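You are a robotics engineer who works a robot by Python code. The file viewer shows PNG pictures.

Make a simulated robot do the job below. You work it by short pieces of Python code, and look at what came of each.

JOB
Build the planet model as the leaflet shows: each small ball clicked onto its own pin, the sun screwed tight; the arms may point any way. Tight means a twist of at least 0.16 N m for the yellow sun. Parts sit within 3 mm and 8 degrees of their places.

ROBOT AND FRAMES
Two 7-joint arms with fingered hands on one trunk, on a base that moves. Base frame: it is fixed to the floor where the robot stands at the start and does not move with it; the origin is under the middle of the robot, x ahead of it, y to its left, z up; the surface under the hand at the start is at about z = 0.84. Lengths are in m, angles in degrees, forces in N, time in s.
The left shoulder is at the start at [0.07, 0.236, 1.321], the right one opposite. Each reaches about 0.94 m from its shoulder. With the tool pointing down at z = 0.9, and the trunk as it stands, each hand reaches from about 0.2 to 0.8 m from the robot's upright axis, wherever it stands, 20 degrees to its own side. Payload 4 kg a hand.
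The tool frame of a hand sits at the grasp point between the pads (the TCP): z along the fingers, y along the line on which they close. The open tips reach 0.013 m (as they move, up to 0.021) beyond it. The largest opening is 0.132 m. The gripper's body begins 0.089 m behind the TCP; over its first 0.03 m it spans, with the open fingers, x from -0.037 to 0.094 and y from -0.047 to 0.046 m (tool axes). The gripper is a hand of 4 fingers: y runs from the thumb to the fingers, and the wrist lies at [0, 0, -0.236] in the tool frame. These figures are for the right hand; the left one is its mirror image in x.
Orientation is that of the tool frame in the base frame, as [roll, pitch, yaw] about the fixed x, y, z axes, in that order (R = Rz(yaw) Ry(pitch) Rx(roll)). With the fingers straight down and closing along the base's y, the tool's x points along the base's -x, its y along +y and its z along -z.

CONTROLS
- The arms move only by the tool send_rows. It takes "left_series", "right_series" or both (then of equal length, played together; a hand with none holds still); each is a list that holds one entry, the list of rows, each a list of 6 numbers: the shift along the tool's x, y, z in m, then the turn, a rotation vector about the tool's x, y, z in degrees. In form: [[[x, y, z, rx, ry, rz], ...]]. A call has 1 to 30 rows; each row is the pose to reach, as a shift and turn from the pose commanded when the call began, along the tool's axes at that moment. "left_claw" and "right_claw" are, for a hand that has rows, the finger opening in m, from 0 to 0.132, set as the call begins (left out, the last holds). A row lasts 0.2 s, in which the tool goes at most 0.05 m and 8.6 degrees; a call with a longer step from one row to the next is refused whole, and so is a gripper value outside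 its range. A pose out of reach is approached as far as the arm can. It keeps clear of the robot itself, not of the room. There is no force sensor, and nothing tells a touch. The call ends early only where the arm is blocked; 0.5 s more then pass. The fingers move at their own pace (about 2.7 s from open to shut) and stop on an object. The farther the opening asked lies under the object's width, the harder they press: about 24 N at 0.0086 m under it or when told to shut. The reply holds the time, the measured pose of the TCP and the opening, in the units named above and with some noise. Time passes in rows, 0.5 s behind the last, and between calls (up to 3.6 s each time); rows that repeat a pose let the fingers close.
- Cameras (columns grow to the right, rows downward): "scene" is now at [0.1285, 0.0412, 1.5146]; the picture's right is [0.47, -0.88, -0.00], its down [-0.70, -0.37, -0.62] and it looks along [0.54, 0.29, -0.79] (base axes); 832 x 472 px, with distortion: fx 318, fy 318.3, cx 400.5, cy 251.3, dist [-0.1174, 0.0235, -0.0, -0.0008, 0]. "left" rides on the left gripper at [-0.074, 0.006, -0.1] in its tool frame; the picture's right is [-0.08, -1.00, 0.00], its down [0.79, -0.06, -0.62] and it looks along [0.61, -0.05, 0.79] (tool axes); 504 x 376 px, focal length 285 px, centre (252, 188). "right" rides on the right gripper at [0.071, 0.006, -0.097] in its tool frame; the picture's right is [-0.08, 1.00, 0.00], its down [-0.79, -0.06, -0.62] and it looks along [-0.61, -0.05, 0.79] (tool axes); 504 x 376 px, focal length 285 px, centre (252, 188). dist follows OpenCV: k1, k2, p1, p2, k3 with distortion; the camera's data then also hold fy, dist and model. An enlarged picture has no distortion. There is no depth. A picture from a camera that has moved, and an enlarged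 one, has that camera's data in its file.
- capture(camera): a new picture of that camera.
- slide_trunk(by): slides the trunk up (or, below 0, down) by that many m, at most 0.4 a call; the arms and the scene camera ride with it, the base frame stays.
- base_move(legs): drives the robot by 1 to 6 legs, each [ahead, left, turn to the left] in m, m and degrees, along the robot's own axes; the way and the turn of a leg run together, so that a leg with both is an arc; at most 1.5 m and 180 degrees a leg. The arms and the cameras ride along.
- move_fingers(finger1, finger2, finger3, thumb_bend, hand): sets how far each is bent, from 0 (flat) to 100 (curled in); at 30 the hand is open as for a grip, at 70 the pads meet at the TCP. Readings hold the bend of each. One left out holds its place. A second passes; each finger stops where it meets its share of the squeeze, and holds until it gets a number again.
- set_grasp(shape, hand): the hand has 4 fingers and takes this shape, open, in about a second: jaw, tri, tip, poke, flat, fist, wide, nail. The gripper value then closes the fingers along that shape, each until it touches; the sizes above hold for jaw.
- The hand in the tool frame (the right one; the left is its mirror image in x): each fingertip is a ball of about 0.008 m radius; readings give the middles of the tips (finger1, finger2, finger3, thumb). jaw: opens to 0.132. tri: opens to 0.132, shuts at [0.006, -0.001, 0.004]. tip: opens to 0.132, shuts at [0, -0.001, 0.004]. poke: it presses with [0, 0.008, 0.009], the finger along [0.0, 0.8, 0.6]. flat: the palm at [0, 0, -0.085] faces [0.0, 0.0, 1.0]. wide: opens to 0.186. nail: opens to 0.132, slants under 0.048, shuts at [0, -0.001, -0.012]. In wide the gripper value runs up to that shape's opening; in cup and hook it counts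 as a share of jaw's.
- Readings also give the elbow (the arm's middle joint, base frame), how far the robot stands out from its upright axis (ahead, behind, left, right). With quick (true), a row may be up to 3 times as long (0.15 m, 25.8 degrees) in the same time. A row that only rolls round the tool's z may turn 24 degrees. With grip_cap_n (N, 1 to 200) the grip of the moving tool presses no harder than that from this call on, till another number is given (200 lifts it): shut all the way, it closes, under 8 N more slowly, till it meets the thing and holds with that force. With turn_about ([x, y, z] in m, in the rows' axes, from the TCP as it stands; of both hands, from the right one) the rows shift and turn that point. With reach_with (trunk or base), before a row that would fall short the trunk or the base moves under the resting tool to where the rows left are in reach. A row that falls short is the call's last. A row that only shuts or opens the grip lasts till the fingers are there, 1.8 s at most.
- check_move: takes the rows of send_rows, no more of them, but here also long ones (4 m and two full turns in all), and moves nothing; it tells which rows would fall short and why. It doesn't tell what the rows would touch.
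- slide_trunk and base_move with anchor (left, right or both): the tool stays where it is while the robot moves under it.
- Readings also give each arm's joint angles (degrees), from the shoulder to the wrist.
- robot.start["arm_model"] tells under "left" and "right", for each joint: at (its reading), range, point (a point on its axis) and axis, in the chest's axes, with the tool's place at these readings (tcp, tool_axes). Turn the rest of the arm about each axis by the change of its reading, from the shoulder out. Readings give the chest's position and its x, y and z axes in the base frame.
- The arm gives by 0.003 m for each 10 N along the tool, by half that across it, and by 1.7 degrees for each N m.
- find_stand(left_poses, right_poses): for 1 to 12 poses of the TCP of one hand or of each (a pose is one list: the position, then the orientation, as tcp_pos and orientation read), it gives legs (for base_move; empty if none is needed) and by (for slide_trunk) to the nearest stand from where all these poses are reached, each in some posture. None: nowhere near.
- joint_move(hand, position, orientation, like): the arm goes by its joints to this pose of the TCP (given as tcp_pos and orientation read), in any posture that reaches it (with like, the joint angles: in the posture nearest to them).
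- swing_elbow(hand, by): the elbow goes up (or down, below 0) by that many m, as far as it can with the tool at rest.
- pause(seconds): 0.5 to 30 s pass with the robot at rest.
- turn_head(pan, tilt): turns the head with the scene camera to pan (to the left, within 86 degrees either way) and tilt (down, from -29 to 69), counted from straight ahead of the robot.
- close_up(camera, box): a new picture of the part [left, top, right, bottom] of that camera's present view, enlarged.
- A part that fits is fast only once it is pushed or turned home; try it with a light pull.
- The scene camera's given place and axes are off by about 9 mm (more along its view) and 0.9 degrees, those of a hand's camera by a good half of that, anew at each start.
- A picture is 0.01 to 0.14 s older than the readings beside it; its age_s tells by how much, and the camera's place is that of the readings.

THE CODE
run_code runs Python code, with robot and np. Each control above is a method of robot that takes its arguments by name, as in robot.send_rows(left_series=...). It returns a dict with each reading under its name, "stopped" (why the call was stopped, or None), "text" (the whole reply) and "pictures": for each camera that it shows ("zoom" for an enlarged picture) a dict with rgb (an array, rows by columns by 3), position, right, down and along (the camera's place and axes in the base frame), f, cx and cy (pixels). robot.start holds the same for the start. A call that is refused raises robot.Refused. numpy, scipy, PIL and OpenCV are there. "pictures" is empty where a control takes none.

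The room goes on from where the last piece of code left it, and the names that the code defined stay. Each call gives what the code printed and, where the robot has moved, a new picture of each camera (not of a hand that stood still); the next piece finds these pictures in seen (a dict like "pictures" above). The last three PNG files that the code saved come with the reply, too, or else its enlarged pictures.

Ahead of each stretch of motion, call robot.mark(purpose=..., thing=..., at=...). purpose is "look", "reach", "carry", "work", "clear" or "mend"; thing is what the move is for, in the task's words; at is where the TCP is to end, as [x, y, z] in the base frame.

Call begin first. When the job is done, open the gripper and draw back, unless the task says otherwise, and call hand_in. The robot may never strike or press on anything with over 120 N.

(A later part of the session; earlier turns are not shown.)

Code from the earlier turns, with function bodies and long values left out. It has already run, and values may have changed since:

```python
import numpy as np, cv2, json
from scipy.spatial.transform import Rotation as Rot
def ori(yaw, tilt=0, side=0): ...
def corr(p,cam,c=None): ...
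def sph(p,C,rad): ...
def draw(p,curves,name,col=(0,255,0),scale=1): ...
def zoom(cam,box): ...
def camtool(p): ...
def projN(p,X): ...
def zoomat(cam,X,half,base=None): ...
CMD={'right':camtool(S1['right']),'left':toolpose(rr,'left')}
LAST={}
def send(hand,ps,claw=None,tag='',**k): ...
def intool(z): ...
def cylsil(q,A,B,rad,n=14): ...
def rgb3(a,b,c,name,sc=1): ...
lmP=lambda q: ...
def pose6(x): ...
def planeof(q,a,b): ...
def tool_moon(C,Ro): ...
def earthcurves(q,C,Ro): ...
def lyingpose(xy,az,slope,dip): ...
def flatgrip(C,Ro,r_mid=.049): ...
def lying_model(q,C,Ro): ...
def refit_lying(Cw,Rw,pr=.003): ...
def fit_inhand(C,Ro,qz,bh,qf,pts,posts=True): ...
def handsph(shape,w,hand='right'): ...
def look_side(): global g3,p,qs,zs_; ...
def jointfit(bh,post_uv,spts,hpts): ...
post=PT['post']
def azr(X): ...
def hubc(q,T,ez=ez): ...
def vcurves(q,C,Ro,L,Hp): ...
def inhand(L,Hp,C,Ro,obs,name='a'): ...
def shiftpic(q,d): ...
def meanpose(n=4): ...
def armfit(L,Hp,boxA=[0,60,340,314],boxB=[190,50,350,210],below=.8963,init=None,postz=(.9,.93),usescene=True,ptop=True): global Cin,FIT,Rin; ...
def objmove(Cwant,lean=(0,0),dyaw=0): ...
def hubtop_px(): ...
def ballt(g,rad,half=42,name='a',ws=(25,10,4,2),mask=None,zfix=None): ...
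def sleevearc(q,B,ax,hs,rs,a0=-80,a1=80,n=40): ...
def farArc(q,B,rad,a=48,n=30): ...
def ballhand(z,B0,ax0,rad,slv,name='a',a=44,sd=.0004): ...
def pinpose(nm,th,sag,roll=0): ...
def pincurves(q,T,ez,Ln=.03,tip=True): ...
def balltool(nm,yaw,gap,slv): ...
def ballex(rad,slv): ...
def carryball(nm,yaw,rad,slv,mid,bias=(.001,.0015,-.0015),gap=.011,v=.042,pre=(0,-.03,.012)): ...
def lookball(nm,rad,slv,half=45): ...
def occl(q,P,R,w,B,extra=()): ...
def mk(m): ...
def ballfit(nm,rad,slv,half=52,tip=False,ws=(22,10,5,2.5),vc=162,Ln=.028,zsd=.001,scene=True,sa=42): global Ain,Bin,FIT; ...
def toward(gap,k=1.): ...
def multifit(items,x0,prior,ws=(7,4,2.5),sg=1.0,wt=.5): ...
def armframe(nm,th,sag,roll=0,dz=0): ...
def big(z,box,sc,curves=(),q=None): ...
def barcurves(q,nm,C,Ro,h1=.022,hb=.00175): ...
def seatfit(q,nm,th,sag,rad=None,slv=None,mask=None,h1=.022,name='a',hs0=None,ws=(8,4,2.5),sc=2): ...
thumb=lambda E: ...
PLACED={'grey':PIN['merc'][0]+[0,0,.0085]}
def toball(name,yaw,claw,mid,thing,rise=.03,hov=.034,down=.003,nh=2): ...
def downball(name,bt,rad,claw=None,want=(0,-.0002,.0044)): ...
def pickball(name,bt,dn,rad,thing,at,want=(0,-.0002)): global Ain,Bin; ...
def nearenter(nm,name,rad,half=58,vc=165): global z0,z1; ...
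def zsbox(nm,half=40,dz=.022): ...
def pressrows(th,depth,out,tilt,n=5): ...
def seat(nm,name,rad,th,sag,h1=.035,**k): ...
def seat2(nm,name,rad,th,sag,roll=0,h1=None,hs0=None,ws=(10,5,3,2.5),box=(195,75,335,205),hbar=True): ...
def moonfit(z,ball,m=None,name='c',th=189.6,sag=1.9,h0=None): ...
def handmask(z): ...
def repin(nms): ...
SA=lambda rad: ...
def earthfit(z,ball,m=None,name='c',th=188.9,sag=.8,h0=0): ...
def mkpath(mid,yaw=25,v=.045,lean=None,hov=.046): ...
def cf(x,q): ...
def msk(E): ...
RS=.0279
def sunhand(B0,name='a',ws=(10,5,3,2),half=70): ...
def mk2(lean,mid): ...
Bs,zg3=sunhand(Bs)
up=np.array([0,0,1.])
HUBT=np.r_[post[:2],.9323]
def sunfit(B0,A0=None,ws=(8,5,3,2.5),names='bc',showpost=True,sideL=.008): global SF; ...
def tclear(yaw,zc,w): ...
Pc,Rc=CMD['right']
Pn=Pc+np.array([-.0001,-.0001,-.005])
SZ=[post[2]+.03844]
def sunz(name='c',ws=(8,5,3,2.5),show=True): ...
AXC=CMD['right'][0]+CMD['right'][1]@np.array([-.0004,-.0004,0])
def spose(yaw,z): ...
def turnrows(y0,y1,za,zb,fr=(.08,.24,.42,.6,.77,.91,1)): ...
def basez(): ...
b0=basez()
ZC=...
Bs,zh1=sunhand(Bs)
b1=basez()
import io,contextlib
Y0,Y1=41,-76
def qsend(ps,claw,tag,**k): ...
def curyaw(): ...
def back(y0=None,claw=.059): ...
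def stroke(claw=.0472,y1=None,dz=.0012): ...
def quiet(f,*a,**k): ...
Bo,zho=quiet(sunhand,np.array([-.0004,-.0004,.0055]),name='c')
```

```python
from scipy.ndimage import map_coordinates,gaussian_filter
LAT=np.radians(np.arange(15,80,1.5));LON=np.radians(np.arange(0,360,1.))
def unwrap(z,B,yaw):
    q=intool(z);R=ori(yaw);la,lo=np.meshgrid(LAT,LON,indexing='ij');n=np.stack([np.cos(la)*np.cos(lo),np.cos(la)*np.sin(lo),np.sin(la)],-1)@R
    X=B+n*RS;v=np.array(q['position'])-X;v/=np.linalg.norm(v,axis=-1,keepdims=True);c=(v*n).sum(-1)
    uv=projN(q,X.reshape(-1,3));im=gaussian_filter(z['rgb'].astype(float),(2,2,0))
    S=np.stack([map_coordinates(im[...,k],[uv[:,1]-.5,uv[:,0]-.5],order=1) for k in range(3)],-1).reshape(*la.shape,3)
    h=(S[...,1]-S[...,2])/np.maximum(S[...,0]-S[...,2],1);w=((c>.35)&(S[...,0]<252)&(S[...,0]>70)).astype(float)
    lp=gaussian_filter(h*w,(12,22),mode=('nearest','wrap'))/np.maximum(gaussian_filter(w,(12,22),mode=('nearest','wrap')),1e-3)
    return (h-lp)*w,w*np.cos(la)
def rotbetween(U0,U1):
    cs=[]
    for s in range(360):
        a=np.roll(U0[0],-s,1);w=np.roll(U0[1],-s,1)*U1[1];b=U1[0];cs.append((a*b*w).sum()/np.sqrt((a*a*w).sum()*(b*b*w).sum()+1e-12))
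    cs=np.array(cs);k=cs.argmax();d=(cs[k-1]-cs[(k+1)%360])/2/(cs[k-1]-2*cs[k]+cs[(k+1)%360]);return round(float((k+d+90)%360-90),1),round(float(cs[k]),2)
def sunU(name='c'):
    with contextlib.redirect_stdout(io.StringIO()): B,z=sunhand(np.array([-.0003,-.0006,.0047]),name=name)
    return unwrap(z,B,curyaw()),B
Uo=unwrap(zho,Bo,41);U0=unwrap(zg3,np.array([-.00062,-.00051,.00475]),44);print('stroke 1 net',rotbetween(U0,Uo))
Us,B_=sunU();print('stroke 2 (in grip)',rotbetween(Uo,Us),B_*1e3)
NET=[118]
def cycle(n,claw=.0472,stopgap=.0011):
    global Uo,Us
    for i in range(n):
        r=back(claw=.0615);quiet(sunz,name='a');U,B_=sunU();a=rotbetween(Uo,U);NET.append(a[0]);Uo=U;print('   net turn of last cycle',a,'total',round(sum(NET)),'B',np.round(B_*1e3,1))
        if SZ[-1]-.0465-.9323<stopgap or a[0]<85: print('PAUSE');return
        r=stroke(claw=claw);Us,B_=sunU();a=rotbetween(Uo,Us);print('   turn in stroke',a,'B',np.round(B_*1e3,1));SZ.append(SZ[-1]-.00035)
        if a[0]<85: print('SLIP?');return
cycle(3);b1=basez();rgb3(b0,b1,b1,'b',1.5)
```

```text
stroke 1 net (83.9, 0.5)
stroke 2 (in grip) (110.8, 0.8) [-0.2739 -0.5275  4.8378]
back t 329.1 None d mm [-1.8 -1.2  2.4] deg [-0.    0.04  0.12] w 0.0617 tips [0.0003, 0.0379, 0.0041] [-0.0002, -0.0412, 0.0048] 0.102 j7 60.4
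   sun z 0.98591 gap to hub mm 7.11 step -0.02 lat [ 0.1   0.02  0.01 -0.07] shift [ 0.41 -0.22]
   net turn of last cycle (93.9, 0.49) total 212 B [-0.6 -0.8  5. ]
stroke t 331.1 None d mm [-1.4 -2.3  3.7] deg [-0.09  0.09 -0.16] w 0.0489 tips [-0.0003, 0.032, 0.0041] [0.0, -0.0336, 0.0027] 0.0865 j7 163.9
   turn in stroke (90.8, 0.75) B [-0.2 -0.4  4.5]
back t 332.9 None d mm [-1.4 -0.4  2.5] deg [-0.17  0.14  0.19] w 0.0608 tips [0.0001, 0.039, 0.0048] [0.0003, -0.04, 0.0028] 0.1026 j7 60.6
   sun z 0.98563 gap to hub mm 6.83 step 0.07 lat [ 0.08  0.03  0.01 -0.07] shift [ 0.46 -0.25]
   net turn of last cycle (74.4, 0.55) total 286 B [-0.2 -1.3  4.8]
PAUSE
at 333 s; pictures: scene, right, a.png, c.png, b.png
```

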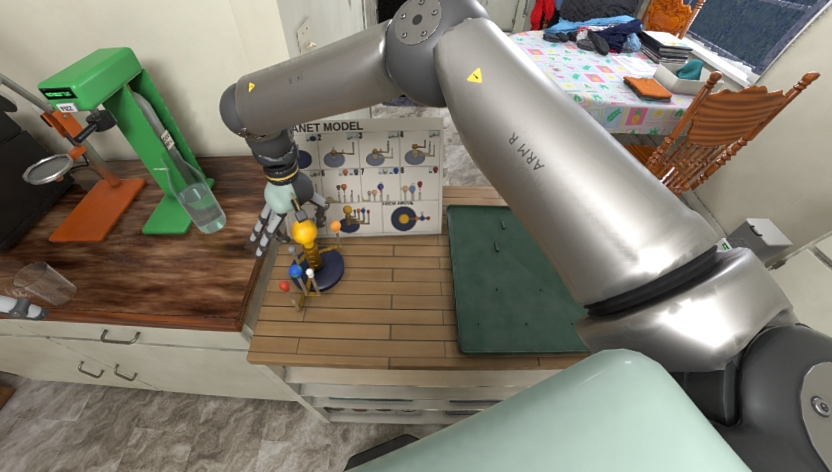

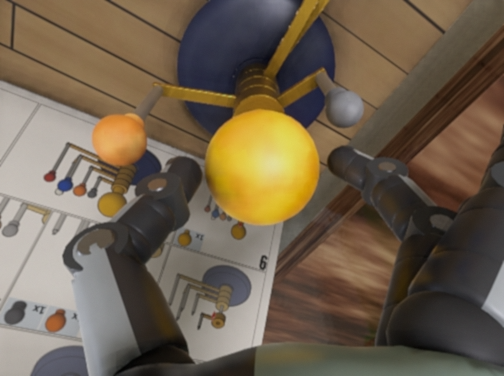

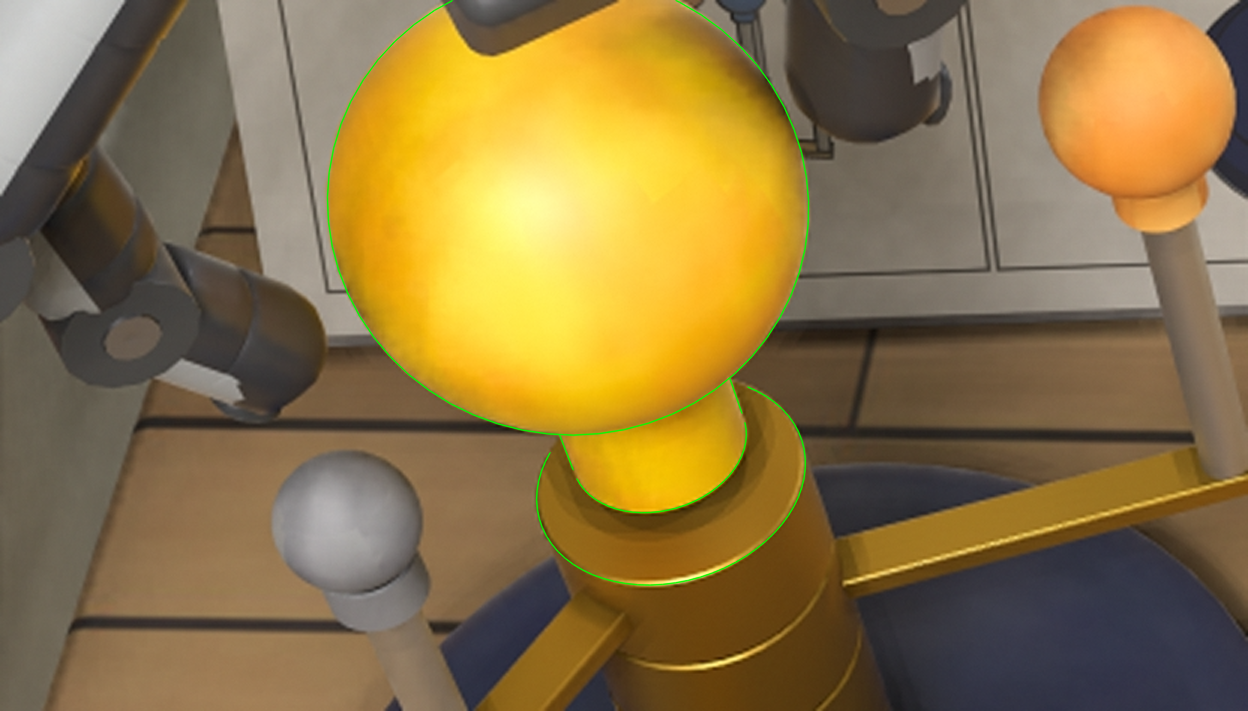

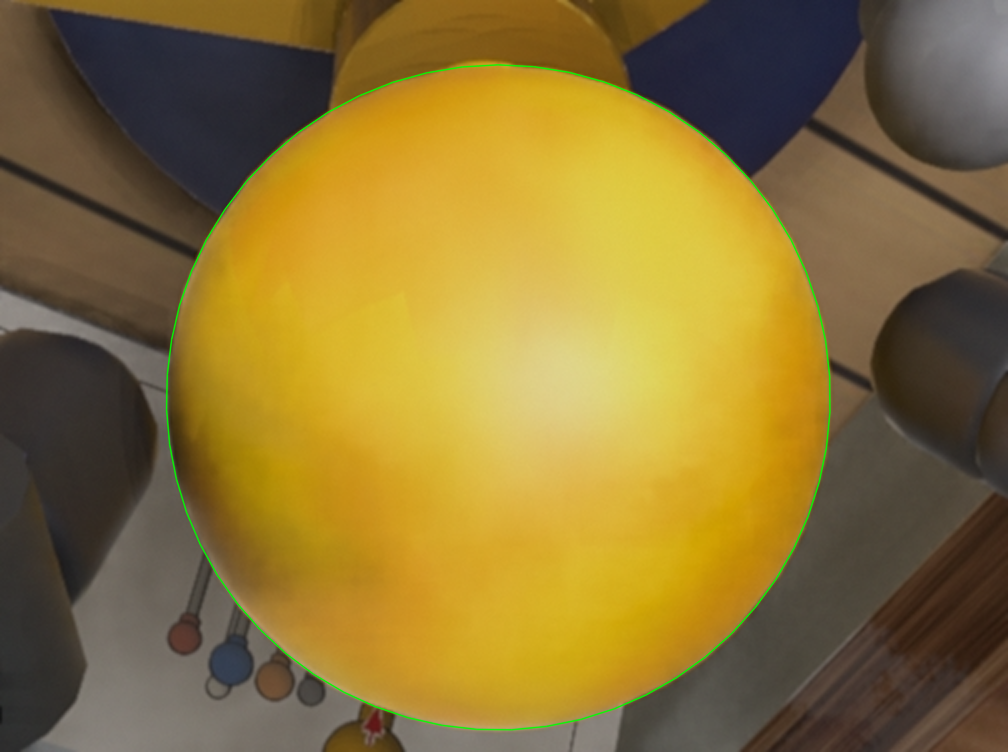

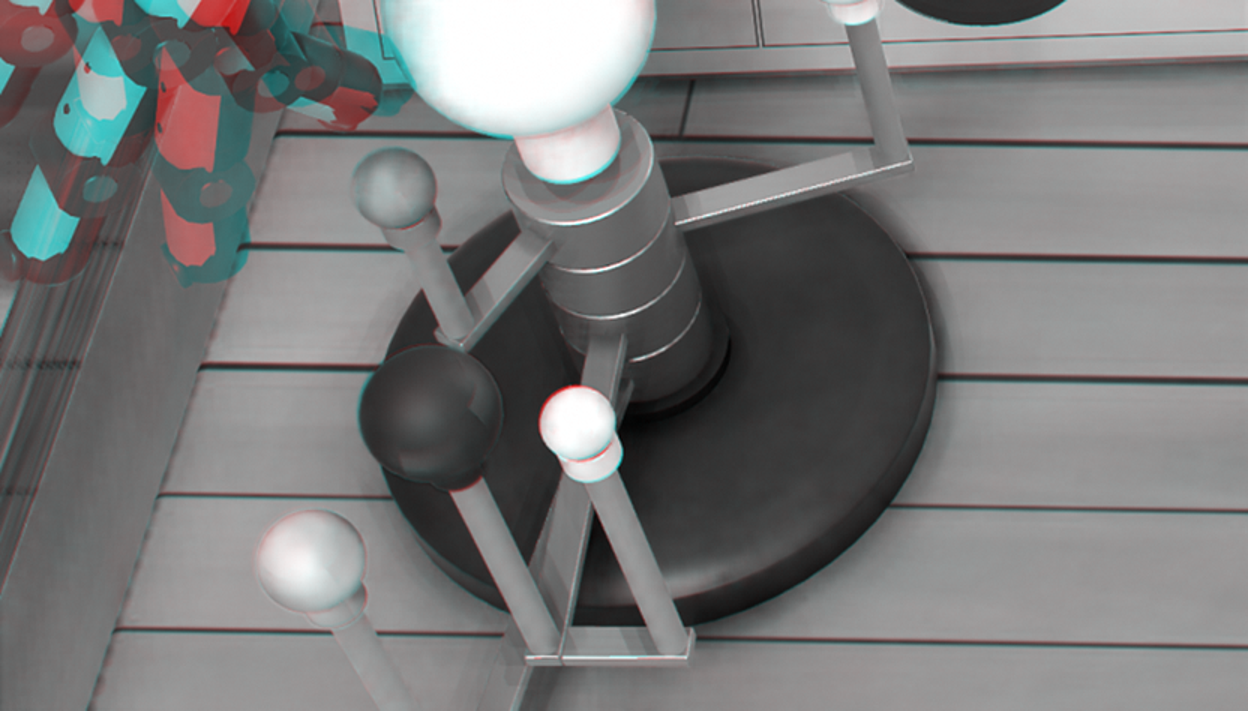

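```python
def spose(yaw,z,by=-.0004): R=ori(yaw);return (np.r_[AXC[:2],z]-R@np.array([-.0004,by,0]),R)
Y0,Y1=42.5,-78
def back(y0=None,claw=.0605):
    y0=Y0 if y0 is None else y0;ya=curyaw();za=CMD['right'][0][2];zb=SZ[-1]+.0038
    fr=(.002,.012,.10,.29,.48,.67,.86,1);fz=(.3,.7,1,1,1,1,1,1)
    return qsend([spose(ya+(y0-ya)*f,za+(zb-za)*g,-.0004+.0008*g) for f,g in zip(fr,fz)],claw,'back')
def stroke(claw=.0472,y1=None,dz=.001):
    y1=Y1 if y1 is None else y1;ya=curyaw();za=CMD['right'][0][2]
    fr=(.001,.003,.012,.10,.29,.48,.67,.86,1);g=(.4,.8,1,1,1,1,1,1,1)
    return qsend([spose(ya+(y1-ya)*f,za-dz*min(1,f*2),.0004-.0008*h) for f,h in zip(fr,g)],claw,'stroke')
def cycle(n,claw=.0472,stopgap=.0011):
    global Uo,Us
    for i in range(n):
        r=stroke(claw=claw);Us,B_=sunU();a=rotbetween(Uo,Us);print('   turn in stroke',a,'B',np.round(B_*1e3,1));SZ.append(SZ[-1]-.00038)
        if a[0]<85: print('SLIP?');return
        r=back();quiet(sunz,name='a');U,B_=sunU();a=rotbetween(Uo,U);NET.append(a[0]);Uo=U;print('   net',a,'total',round(sum(NET)),'B',np.round(B_*1e3,1))
        if SZ[-1]-.0465-.9323<stopgap: print('PAUSE');return
cycle(2);b1=basez();rgb3(b0,b1,b1,'b',1.5)
```

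```text
stroke t 335.2 None d mm [-0.7 -1.2  3. ] deg [-0.02 -0.22 -0.57] w 0.0491 tips [-0.0004, 0.0319, 0.0057] [0.0, -0.034, 0.0026] 0.085 j7 166.3
   turn in stroke (115.8, 0.83) B [-0.1 -0.4  4.7]
back t 337.2 None d mm [-1.  -1.6  2.6] deg [-0.06  0.04  0.1 ] w 0.0598 tips [-0.0006, 0.038, 0.0047] [0.0001, -0.0386, 0.0028] 0.1033 j7 58.2
   sun z 0.98524 gap to hub mm 6.44 step -0.01 lat [ 0.1   0.02  0.01 -0.07] shift [ 0.4  -0.17]
   net (111.4, 0.56) total 398 B [0.  0.9 4.8]
stroke t 339.5 None d mm [-2.1 -2.   3.9] deg [-0.06 -0.03 -0.4 ] w 0.0493 tips [0.0002, 0.0324, 0.0042] [-0.0009, -0.034, 0.0039] 0.0811 j7 165.6
   turn in stroke (118.0, 0.79) B [-0.4 -0.3  5.1]
back t 341.7 None d mm [-1.7 -1.9  3. ] deg [-0.08 -0.06  0.07] w 0.0602 tips [0.0, 0.0388, 0.0047] [-0.0009, -0.0401, 0.0027] 0.0989 j7 59.3
   sun z 0.98482 gap to hub mm 6.02 step -0.04 lat [ 0.09  0.01  0.01 -0.07] shift [ 0.39 -0.19]
   net (113.5, 0.37) total 511 B [-0.6 -0.3  4.8]
at 342 s; pictures: scene, a.png, c.png, b.png
```

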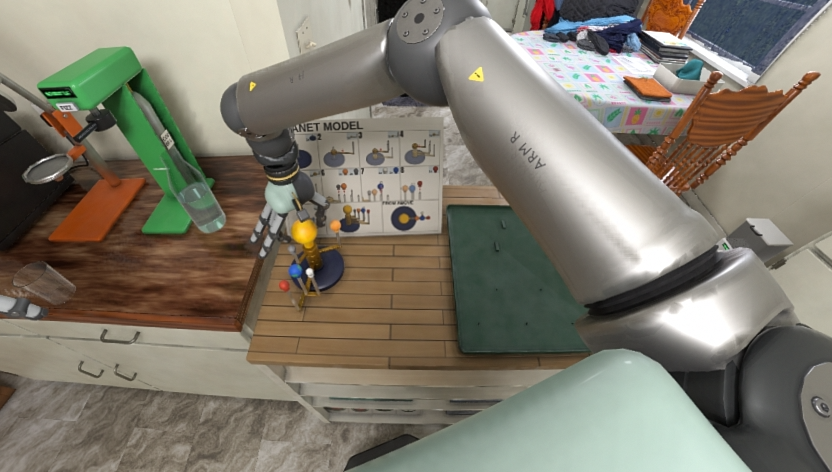

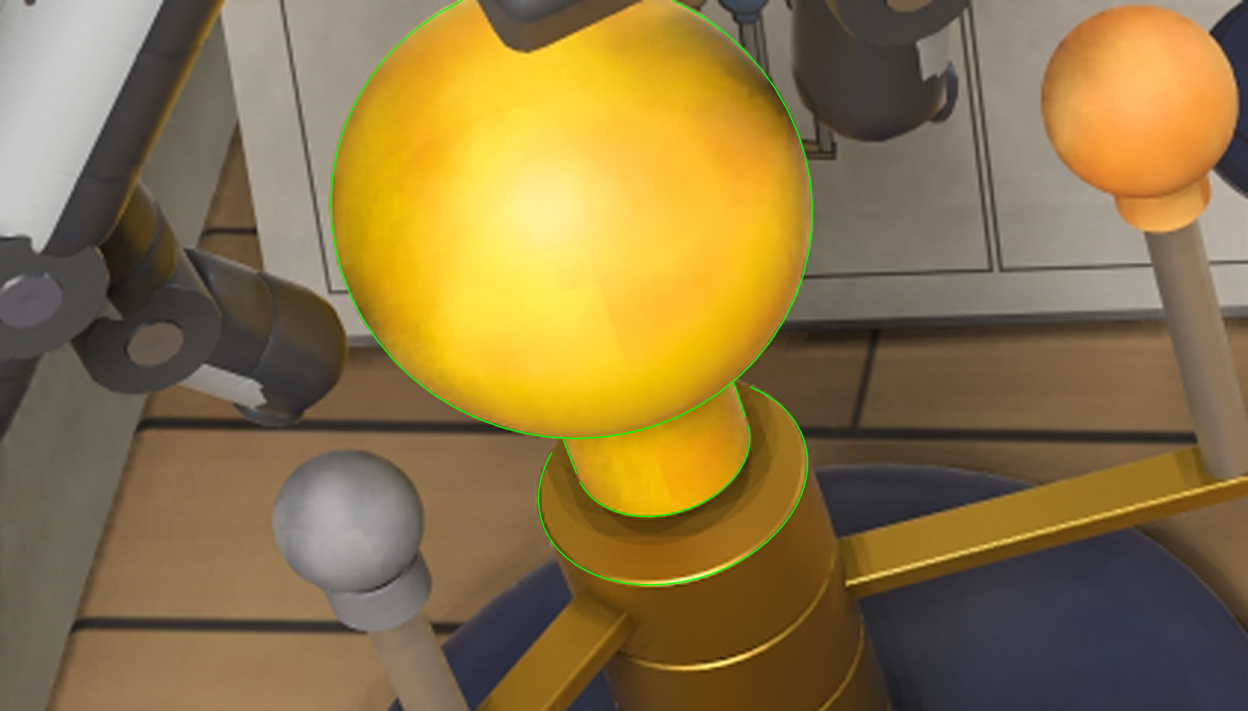

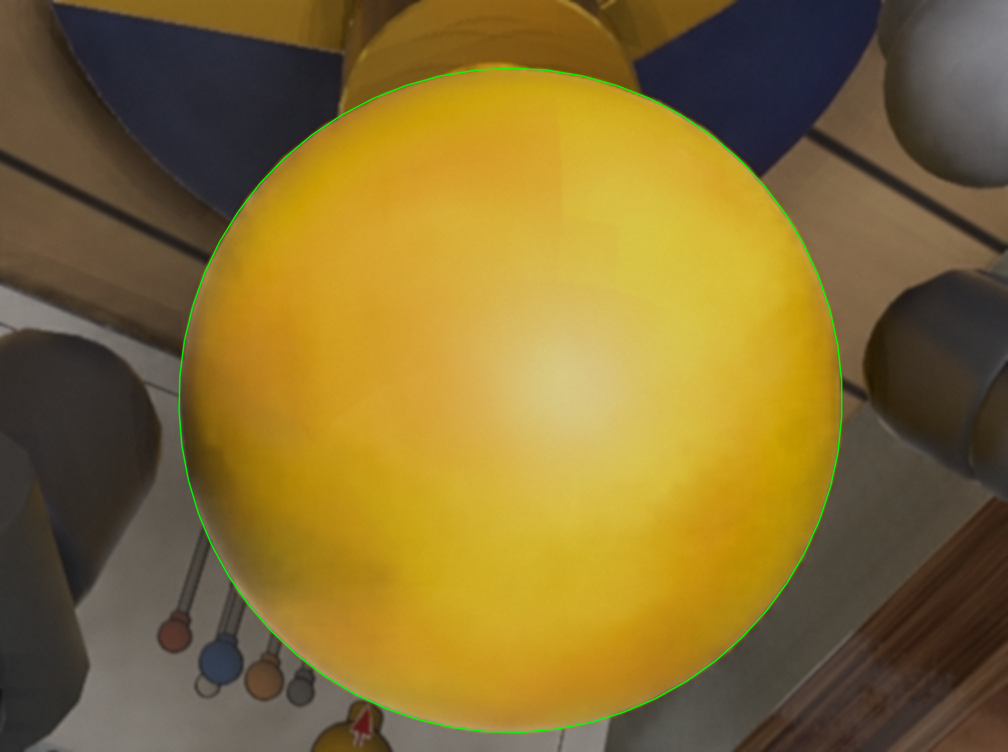

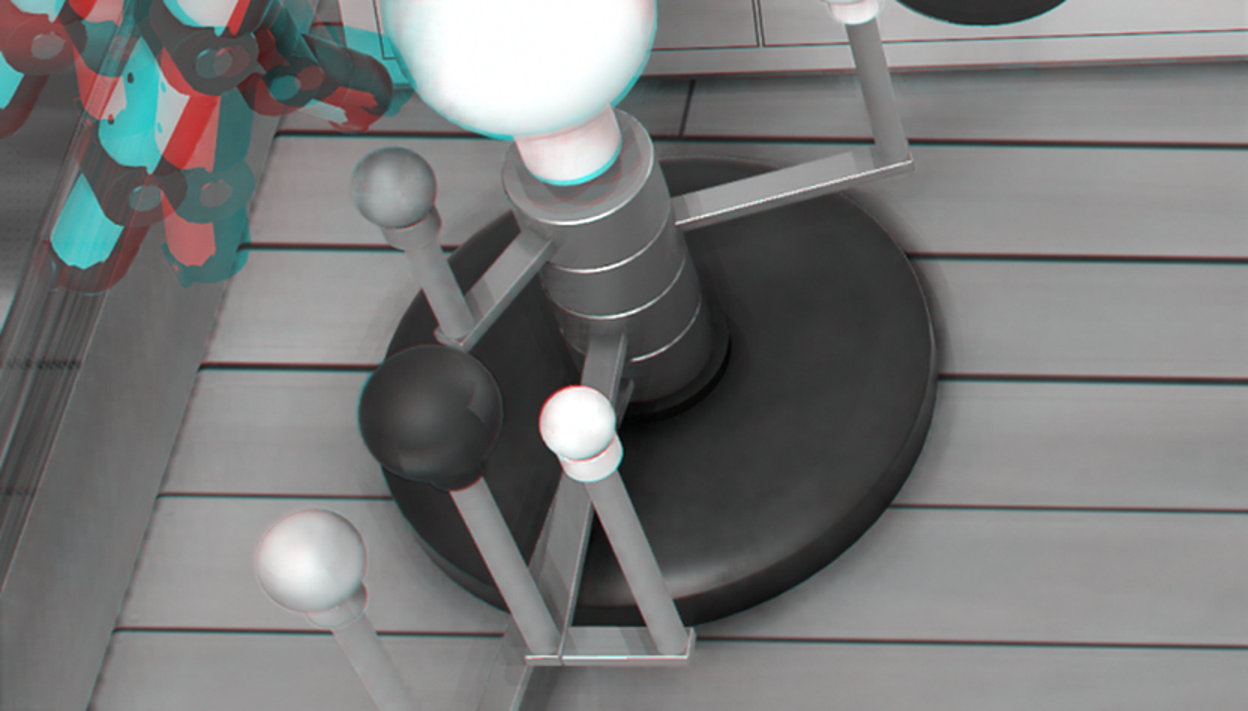

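```python
def stroke(claw=.0472,y1=None,dz=.001,cap=5):
    y1=Y1 if y1 is None else y1;ya=curyaw();za=CMD['right'][0][2]
    fr=(.001,.003,.012,.10,.29,.48,.67,.86,1);g=(.4,.8,1,1,1,1,1,1,1)
    return qsend([spose(ya+(y1-ya)*f,za-dz*min(1,f*2),.0004-.0008*h) for f,h in zip(fr,g)],claw,'stroke',grip_cap_n=cap)
def ballsaz():
    q=basez();o=[]
    for k,rad in(('grey',.00845),('white',.00724),('red',.00997)):
        C0=BZ[k];d=C0-post;et=np.array([-d[1],d[0],0])/np.hypot(*d[:2]);er=np.r_[d[:2],0]/np.hypot(*d[:2])
        with contextlib.redirect_stdout(io.StringIO()): x=multifit([(lambda x:q,lambda x,q:[sph(q,C0+et*x[0]+er*x[1],rad)],None)],np.zeros(2),lambda x:x/.01,ws=(12,6,3))
        BZ[k]=C0+et*x[0]+er*x[1];d=BZ[k]-post;o.append((round(float(np.degrees(np.arctan2(d[1],d[0]))%360),1),round(float(np.hypot(*d[:2])*1e3),1)))
    return o
BZ={k:PLACED[k].copy() for k in PLACED};print(ballsaz());print(ballsaz())
def cycle(n,claw=.0472,stopgap=.0011,cap=5,minturn=100):
    global Uo,Us
    for i in range(n):
        r=stroke(claw=claw,cap=cap);Us,B_=sunU();a=rotbetween(Uo,Us);az=ballsaz();print('   turn in stroke',a,'B',np.round(B_*1e3,1),az);SZ.append(SZ[-1]-.00038*a[0]/116)
        if a[0]<minturn or abs(az[0][0]-AZ0[0][0])>2.5 or abs(az[2][0]-AZ0[2][0])>1.5: print('SLIP?');return
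        r=back();quiet(sunz,name='a');U,B_=sunU();a=rotbetween(Uo,U);NET.append(a[0]);Uo=U;print('   net',a,'total',round(sum(NET)),'B',np.round(B_*1e3,1))
        if SZ[-1]-.0465-.9323<stopgap or abs(SZ[-1]-SZ[-2])>.00022: print('PAUSE');return
AZ0=ballsaz()
cycle(3);b1=basez();rgb3(b0,b1,b1,'b',1.5)
```

```text
[(160.1, 46.3), (203.2, 104.5), (180.3, 133.6)]
[(160.1, 46.3), (203.2, 104.5), (180.3, 133.6)]
stroke t 344.0 None d mm [-2.2 -0.9  2.7] deg [ 0.15  0.02 -0.37] w 0.0497 tips [0.0007, 0.0312, 0.0052] [0.0003, -0.0351, 0.0027] 0.0856 j7 166.0
   turn in stroke (120.1, 0.72) B [-0.4 -0.5  4.4] [(160.1, 46.4), (203.2, 104.5), (180.3, 133.6)]
back t 346.1 None d mm [-2.2 -0.9  2.9] deg [0.01 0.15 0.06] w 0.06 tips [-0.0004, 0.0374, 0.0055] [-0.0001, -0.0394, 0.0033] 0.1021 j7 58.0
   sun z 0.98439 gap to hub mm 5.59 step -0.03 lat [ 0.11  0.02  0.01 -0.07] shift [ 0.45 -0.24]
   net (118.7, 0.65) total 630 B [-0.1 -0.2  4.9]
stroke t 348.3 None d mm [-1.3 -1.6  3. ] deg [ 0.04 -0.17 -0.31] w 0.0487 tips [0.0002, 0.0319, 0.005] [-0.0001, -0.0338, 0.0031] 0.0868 j7 165.3
   turn in stroke (117.3, 0.83) B [ 0.  -0.4  4.3] [(160.3, 46.3), (203.2, 104.6), (180.4, 133.6)]
back t 350.6 None d mm [-0.7 -0.3  2.1] deg [-0.08 -0.12  0.  ] w 0.0607 tips [0.0005, 0.0377, 0.0049] [-0.0003, -0.039, 0.0033] 0.1005 j7 56.8
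   sun z 0.98399 gap to hub mm 5.19 step -0.02 lat [ 0.09  0.03  0.01 -0.07] shift [ 0.37 -0.24]
   net (110.3, 0.56) total 740 B [ 0.8 -0.1  4.9]
stroke t 352.9 None d mm [-0.2 -1.2  3. ] deg [-0.02 -0.05 -0.2 ] w 0.0489 tips [-0.0003, 0.0309, 0.0052] [0.0006, -0.0353, 0.0045] 0.0852 j7 164.2
   turn in stroke (117.3, 0.79) B [-0.6 -1.1  4.7] [(160.1, 46.4), (203.1, 104.5), (180.3, 133.7)]
back t 354.9 None d mm [ 0.2 -1.2  3.1] deg [-0.07  0.04 -0.07] w 0.0612 tips [-0.0006, 0.0387, 0.0053] [-0.0003, -0.0397, 0.0036] 0.1029 j7 57.7
   sun z 0.9836 gap to hub mm 4.8 step -0.0 lat [ 0.09  0.02  0.01 -0.06] shift [ 0.43 -0.26]
   net (111.6, 0.38) total 852 B [0.4 0.9 4.9]
at 355 s; pictures: scene, a.png, c.png, b.png
```

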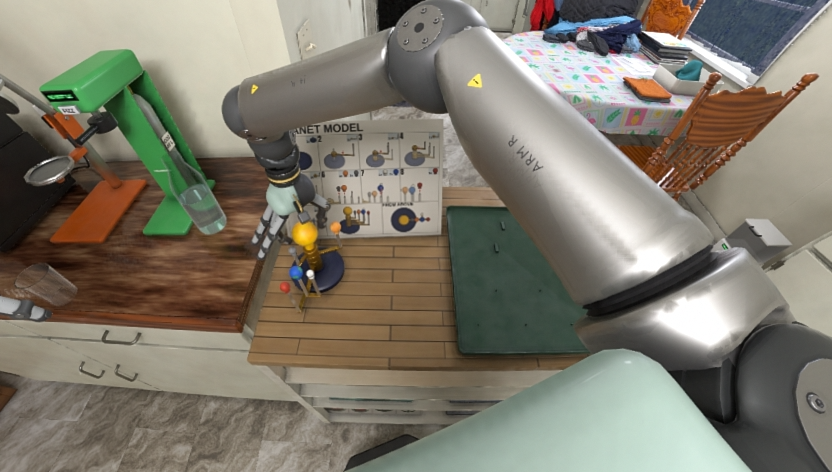

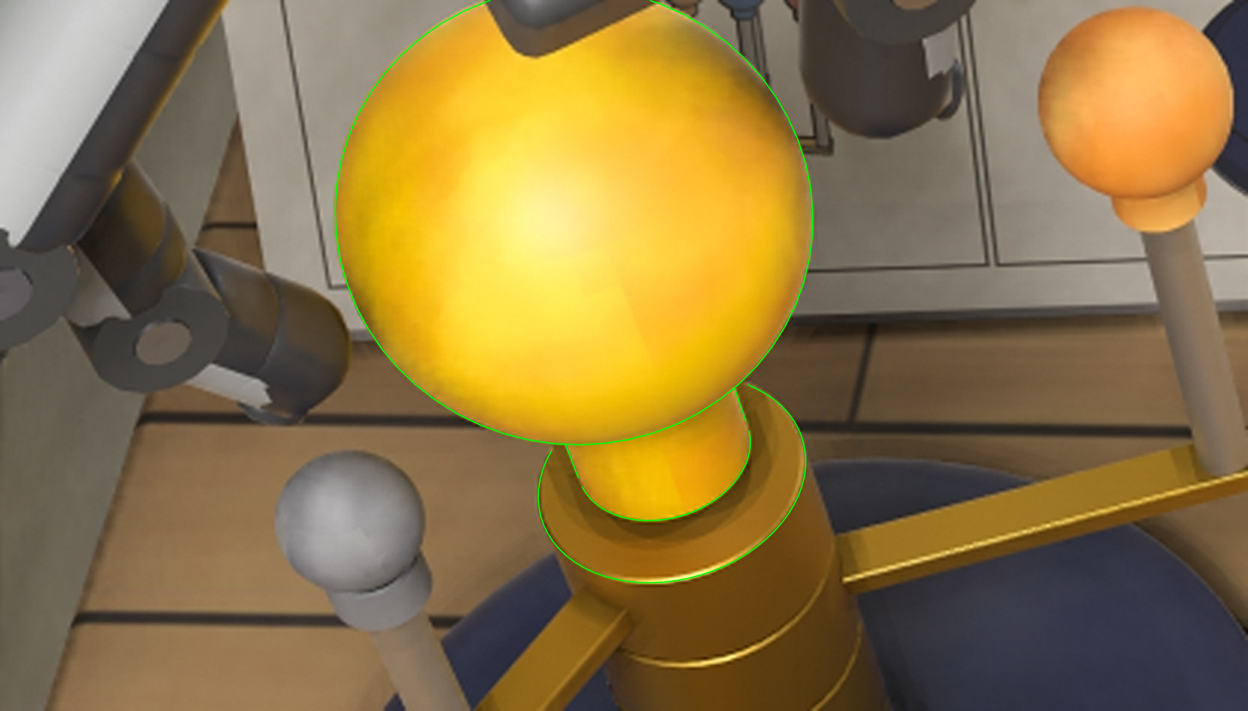

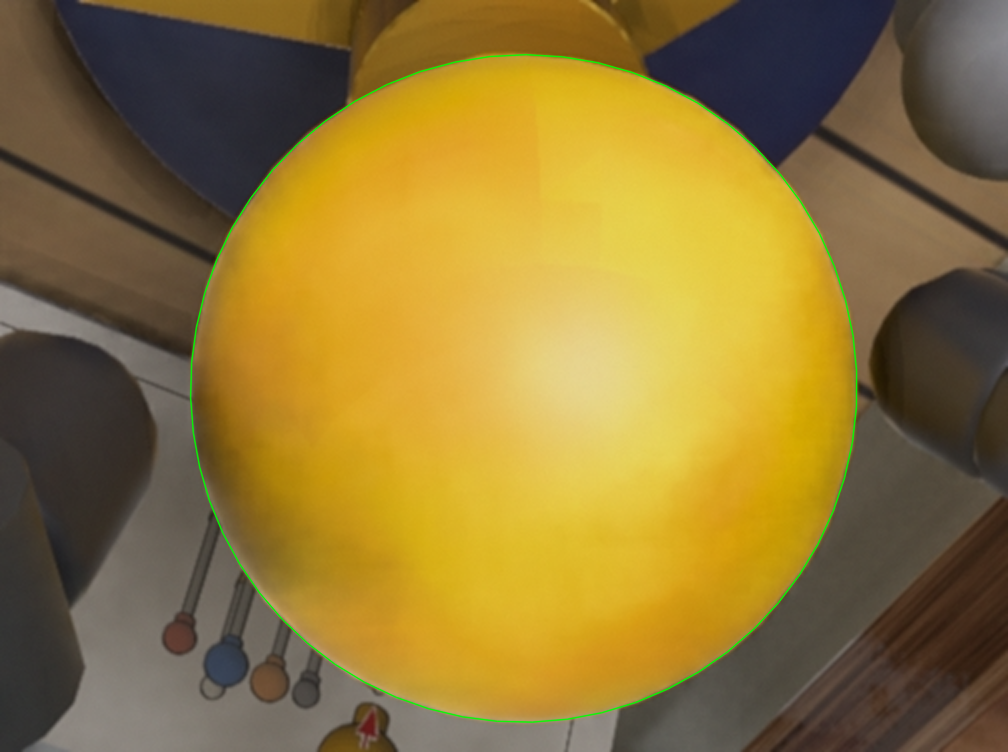

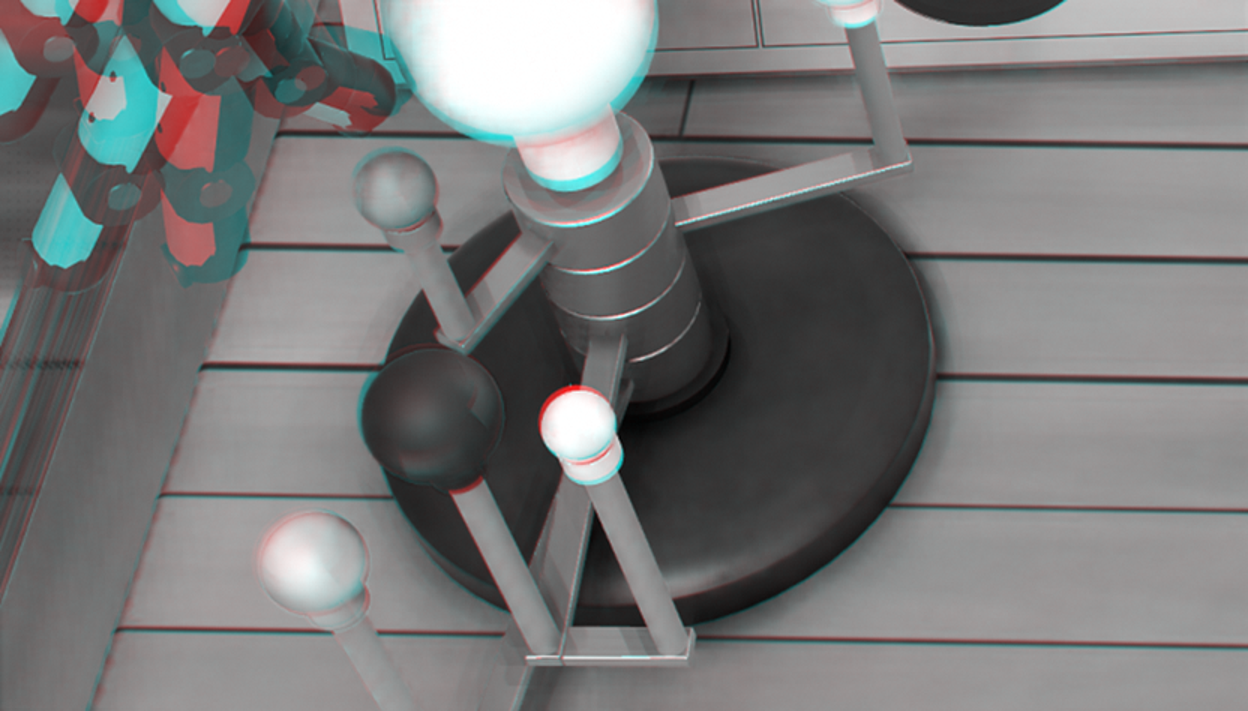

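```python
Y0,Y1=41.5,-78
cycle(6,stopgap=.0015);b1=basez();rgb3(b0,b1,b1,'b',1.5)
```

```text
stroke t 357.3 None d mm [-0.7 -1.2  3.5] deg [ 0.17 -0.03 -0.32] w 0.0505 tips [0.0, 0.0326, 0.0043] [0.0003, -0.0348, 0.003] 0.0832 j7 165.2
   turn in stroke (113.8, 0.77) B [-0.3 -0.6  4.3] [(160.1, 46.4), (203.1, 104.6), (180.3, 133.7)]
back t 359.4 None d mm [-0.6 -1.4  3.5] deg [-0.02 -0.04  0.23] w 0.06 tips [0.0001, 0.0378, 0.0053] [-0.0001, -0.0391, 0.0033] 0.1023 j7 59.1
   sun z 0.98321 gap to hub mm 4.41 step -0.02 lat [ 0.1   0.02  0.01 -0.07] shift [ 0.41 -0.24]
   net (115.6, 0.69) total 967 B [-0.   0.4  4.3]
stroke t 361.7 None d mm [-1.  -1.6  2.5] deg [ 0.1  -0.22 -0.34] w 0.0502 tips [0.0004, 0.0321, 0.0041] [0.0006, -0.0347, 0.0032] 0.0864 j7 165.9
   turn in stroke (118.5, 0.82) B [-0.1 -0.4  4.2] [(160.2, 46.5), (203.1, 104.7), (180.3, 133.8)]
back t 363.7 None d mm [-0.   0.1  3.5] deg [-0.01  0.01 -0.11] w 0.0594 tips [-0.0001, 0.0371, 0.0042] [-0.0002, -0.0384, 0.0031] 0.1027 j7 59.0
   sun z 0.9828 gap to hub mm 4.0 step -0.03 lat [ 0.1   0.02  0.01 -0.07] shift [ 0.48 -0.26]
   net (111.7, 0.66) total 1079 B [0.2 0.1 5.3]
stroke t 365.9 None d mm [-0.8 -1.5  2.3] deg [ 0.05 -0.22 -0.2 ] w 0.0488 tips [0.0002, 0.0305, 0.0051] [-0.0004, -0.0339, 0.0037] 0.0858 j7 165.9
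   turn in stroke (119.3, 0.8) B [-0.3 -0.5  4.6] [(160.2, 46.4), (203.2, 104.6), (180.3, 133.7)]
back t 368.0 None d mm [-0.9  0.   3.1] deg [-0.1  -0.04  0.32] w 0.0603 tips [0.0002, 0.0383, 0.0055] [0.0004, -0.0398, 0.003] 0.0983 j7 59.2
   sun z 0.98238 gap to hub mm 3.58 step -0.03 lat [ 0.09  0.02  0.01 -0.07] shift [ 0.4  -0.18]
   net (115.7, 0.37) total 1195 B [ 0.1 -0.3  5.1]
stroke t 370.2 None d mm [-0.8 -1.4  2.6] deg [-0.   -0.03 -0.18] w 0.0487 tips [0.0004, 0.0321, 0.0055] [0.0003, -0.0338, 0.0028] 0.0872 j7 165.0
   turn in stroke (115.5, 0.78) B [-0.2 -0.7  4.8] [(160.2, 46.4), (203.2, 104.7), (180.4, 133.8)]
back t 372.2 None d mm [-0.9 -0.8  3.2] deg [-0.03 -0.01  0.08] w 0.0596 tips [0.0004, 0.0378, 0.0049] [0.0004, -0.0392, 0.0034] 0.1021 j7 58.1
   sun z 0.98201 gap to hub mm 3.21 step 0.01 lat [ 0.09 -0.    0.01 -0.06] shift [ 0.35 -0.17]
   net (117.7, 0.69) total 1312 B [-0.  -0.2  5.3]
stroke t 374.6 None d mm [-2.1 -0.7  3.8] deg [ 0.08 -0.07 -0.16] w 0.0478 tips [0.0005, 0.0319, 0.0053] [-0.0003, -0.0343, 0.0034] 0.0831 j7 165.2
   turn in stroke (102.4, 0.85) B [-0.4 -0.1  5. ] [(160.2, 46.4), (203.1, 104.7), (180.4, 133.8)]
back t 376.7 None d mm [-1.8 -0.6  0.9] deg [-0.07 -0.12 -0.11] w 0.0606 tips [-0.0004, 0.038, 0.0043] [-0.0004, -0.0401, 0.0037] 0.1023 j7 59.4
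   sun z 0.98161 gap to hub mm 2.81 step -0.07 lat [ 0.09  0.01  0.01 -0.06] shift [ 0.44 -0.19]
   net (104.1, 0.71) total 1417 B [ 0.1 -0.7  4.5]
stroke t 378.9 None d mm [-2.1  0.6  3.7] deg [ 0.28 -0.19 -0.  ] w 0.049 tips [-0.0006, 0.0319, 0.0049] [0.0002, -0.0347, 0.0033] 0.0834 j7 165.5
   turn in stroke (23.5, 0.79) B [-1.8  0.2  4.8] [(160.2, 46.4), (203.1, 104.7), (180.3, 133.8)]
SLIP?
at 379 s; pictures: scene, right, a.png, c.png, b.png
```

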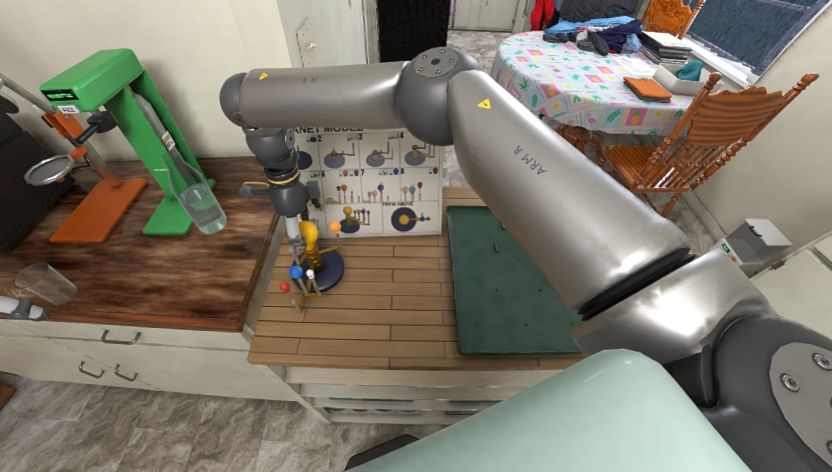

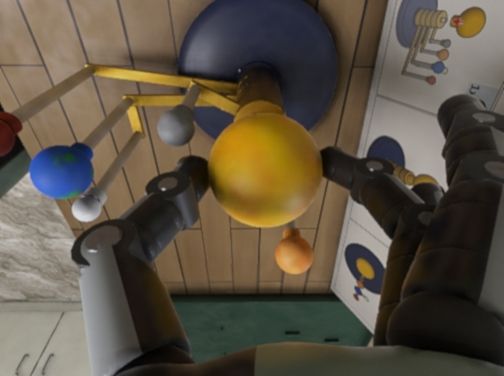

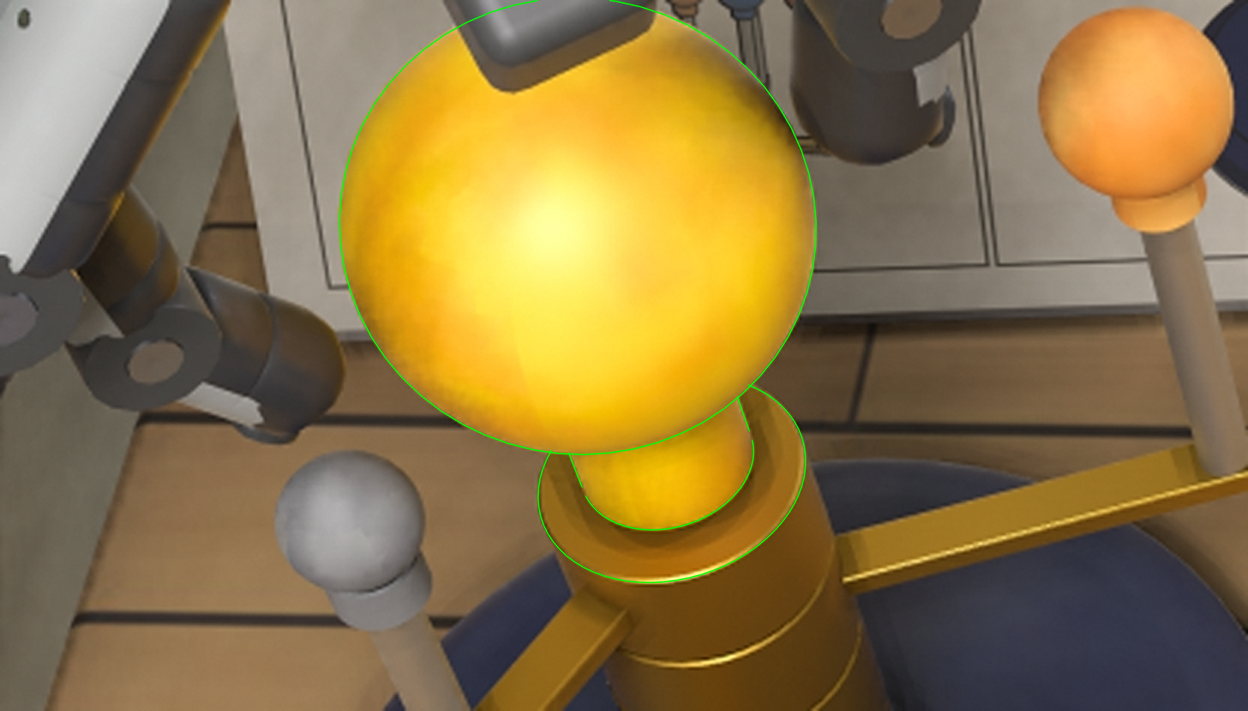

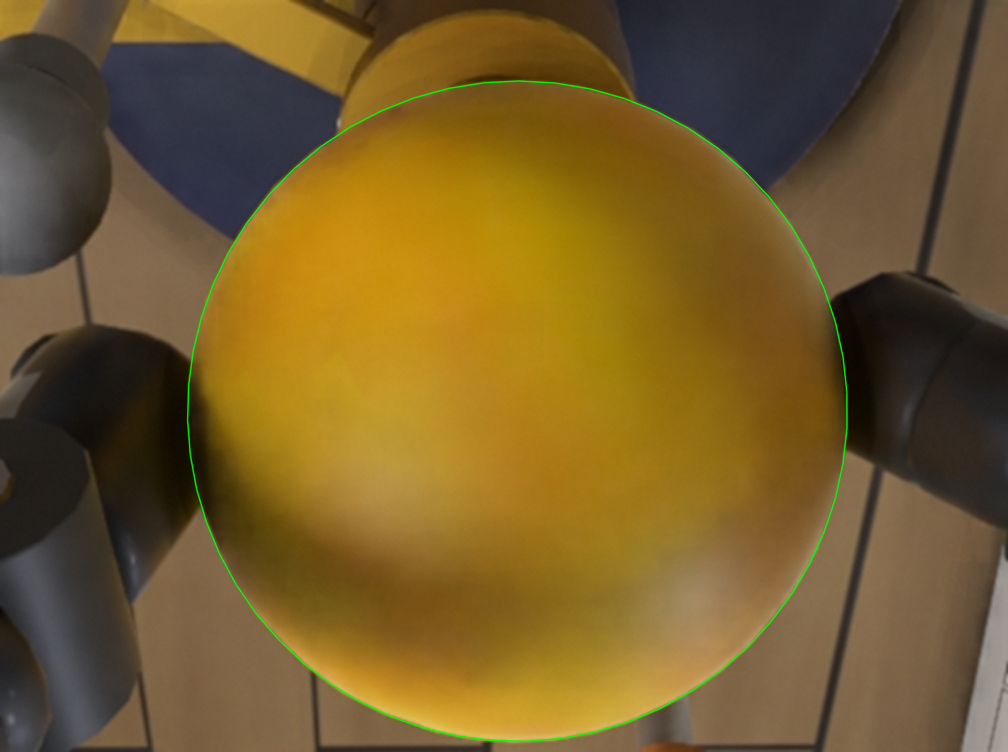

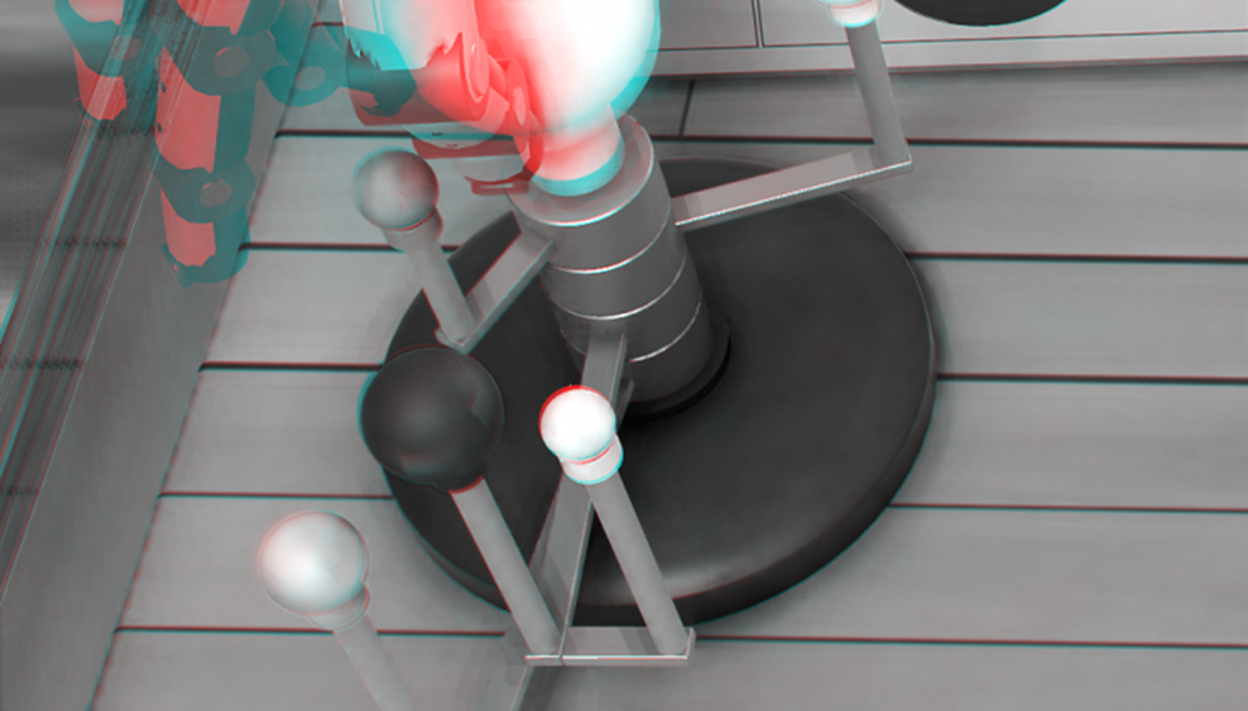

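```python
def yawres(n=8):
    v=[]
    for i in range(n):
        P_,R_=camtool(robot.capture(camera='right')['pictures']['right']);v.append(np.degrees(Rot.from_matrix(R_@CMD['right'][1].T).as_rotvec())[2])
    return round(float(np.mean(v)),3),round(float(np.std(v)),3)
def bgshot(): return [zoom('right',b) for b in([0,0,200,149],[304,0,504,149],[170,226,370,375])]
def bgturn(Za,Zb):
    # turn of the camera between two looks, from the still background (table, leaflet); depth from the table plane / 0.25 m
    A=[];B=[]
    for za,zb in zip(Za,Zb):
        ga,gb=[cv2.GaussianBlur(cv2.cvtColor(z['rgb'],cv2.COLOR_RGB2GRAY),(0,0),1) for z in(za,zb)]
        p0=cv2.goodFeaturesToTrack(ga,150,.01,9);p1,st,er=cv2.calcOpticalFlowPyrLK(ga,gb,p0,None,winSize=(25,25),maxLevel=3);q=intool(za)
        for a,b,s in zip(p0[:,0],p1[:,0],st[:,0]):
            if s:
                ray=lambda u:np.array(q['along'])+np.array(q['right'])*(u[0]+.5-q['cx'])/q['f']+np.array(q['down'])*(u[1]+.5-q['cy'])/q['f']
                A.append(ray(a)/np.linalg.norm(ray(a)));B.append(ray(b)/np.linalg.norm(ray(b)))
    return np.array(A),np.array(B),np.array(q['position'])
ya=yawres();Za=bgshot();zsa=quiet(sunz,name='a');Ua,_=sunU();print('loaded',ya,LAST['r']['right_orientation'],LAST['r']['right_joint angles'])
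r=qsend([CMD['right']],.0605,'let go')
yb=yawres();Zb=bgshot();Ub,_=sunU();print('free',yb,r['right_orientation'],r['right_joint angles'],'sun turned',rotbetween(Ua,Ub))
rgb3(Za[0],Zb[0],Zb[0],'b',2);rgb3(Za[2],Zb[2],Zb[2],'c',2)
```

```text
sun z 0.98164 gap to hub mm 2.84 step 0.11 lat [ 0.09 -0.    0.01 -0.05] shift [ 0.42 -0.28]
loaded (-0.0, 0.0) [179.7, -0.2, 102.0] [98.5, -1.2, -109.4, 56.0, -77.9, 17.5, 165.5]
let go t 380.4 None d mm [-1.7 -1.   1.7] deg [ 0.18 -0.24 -0.03] w 0.0614 tips [-0.0001, 0.0389, 0.0058] [-0.0001, -0.0402, 0.0047] 0.0994 j7 165.5
free (-0.039, 0.0) [179.7, -0.1, 102.0] [98.4, -1.2, -109.5, 56.1, -77.9, 17.5, 165.5] sun turned (-0.2, 0.99)
at 380 s; pictures: scene, right, a.png, b.png, c.png
```

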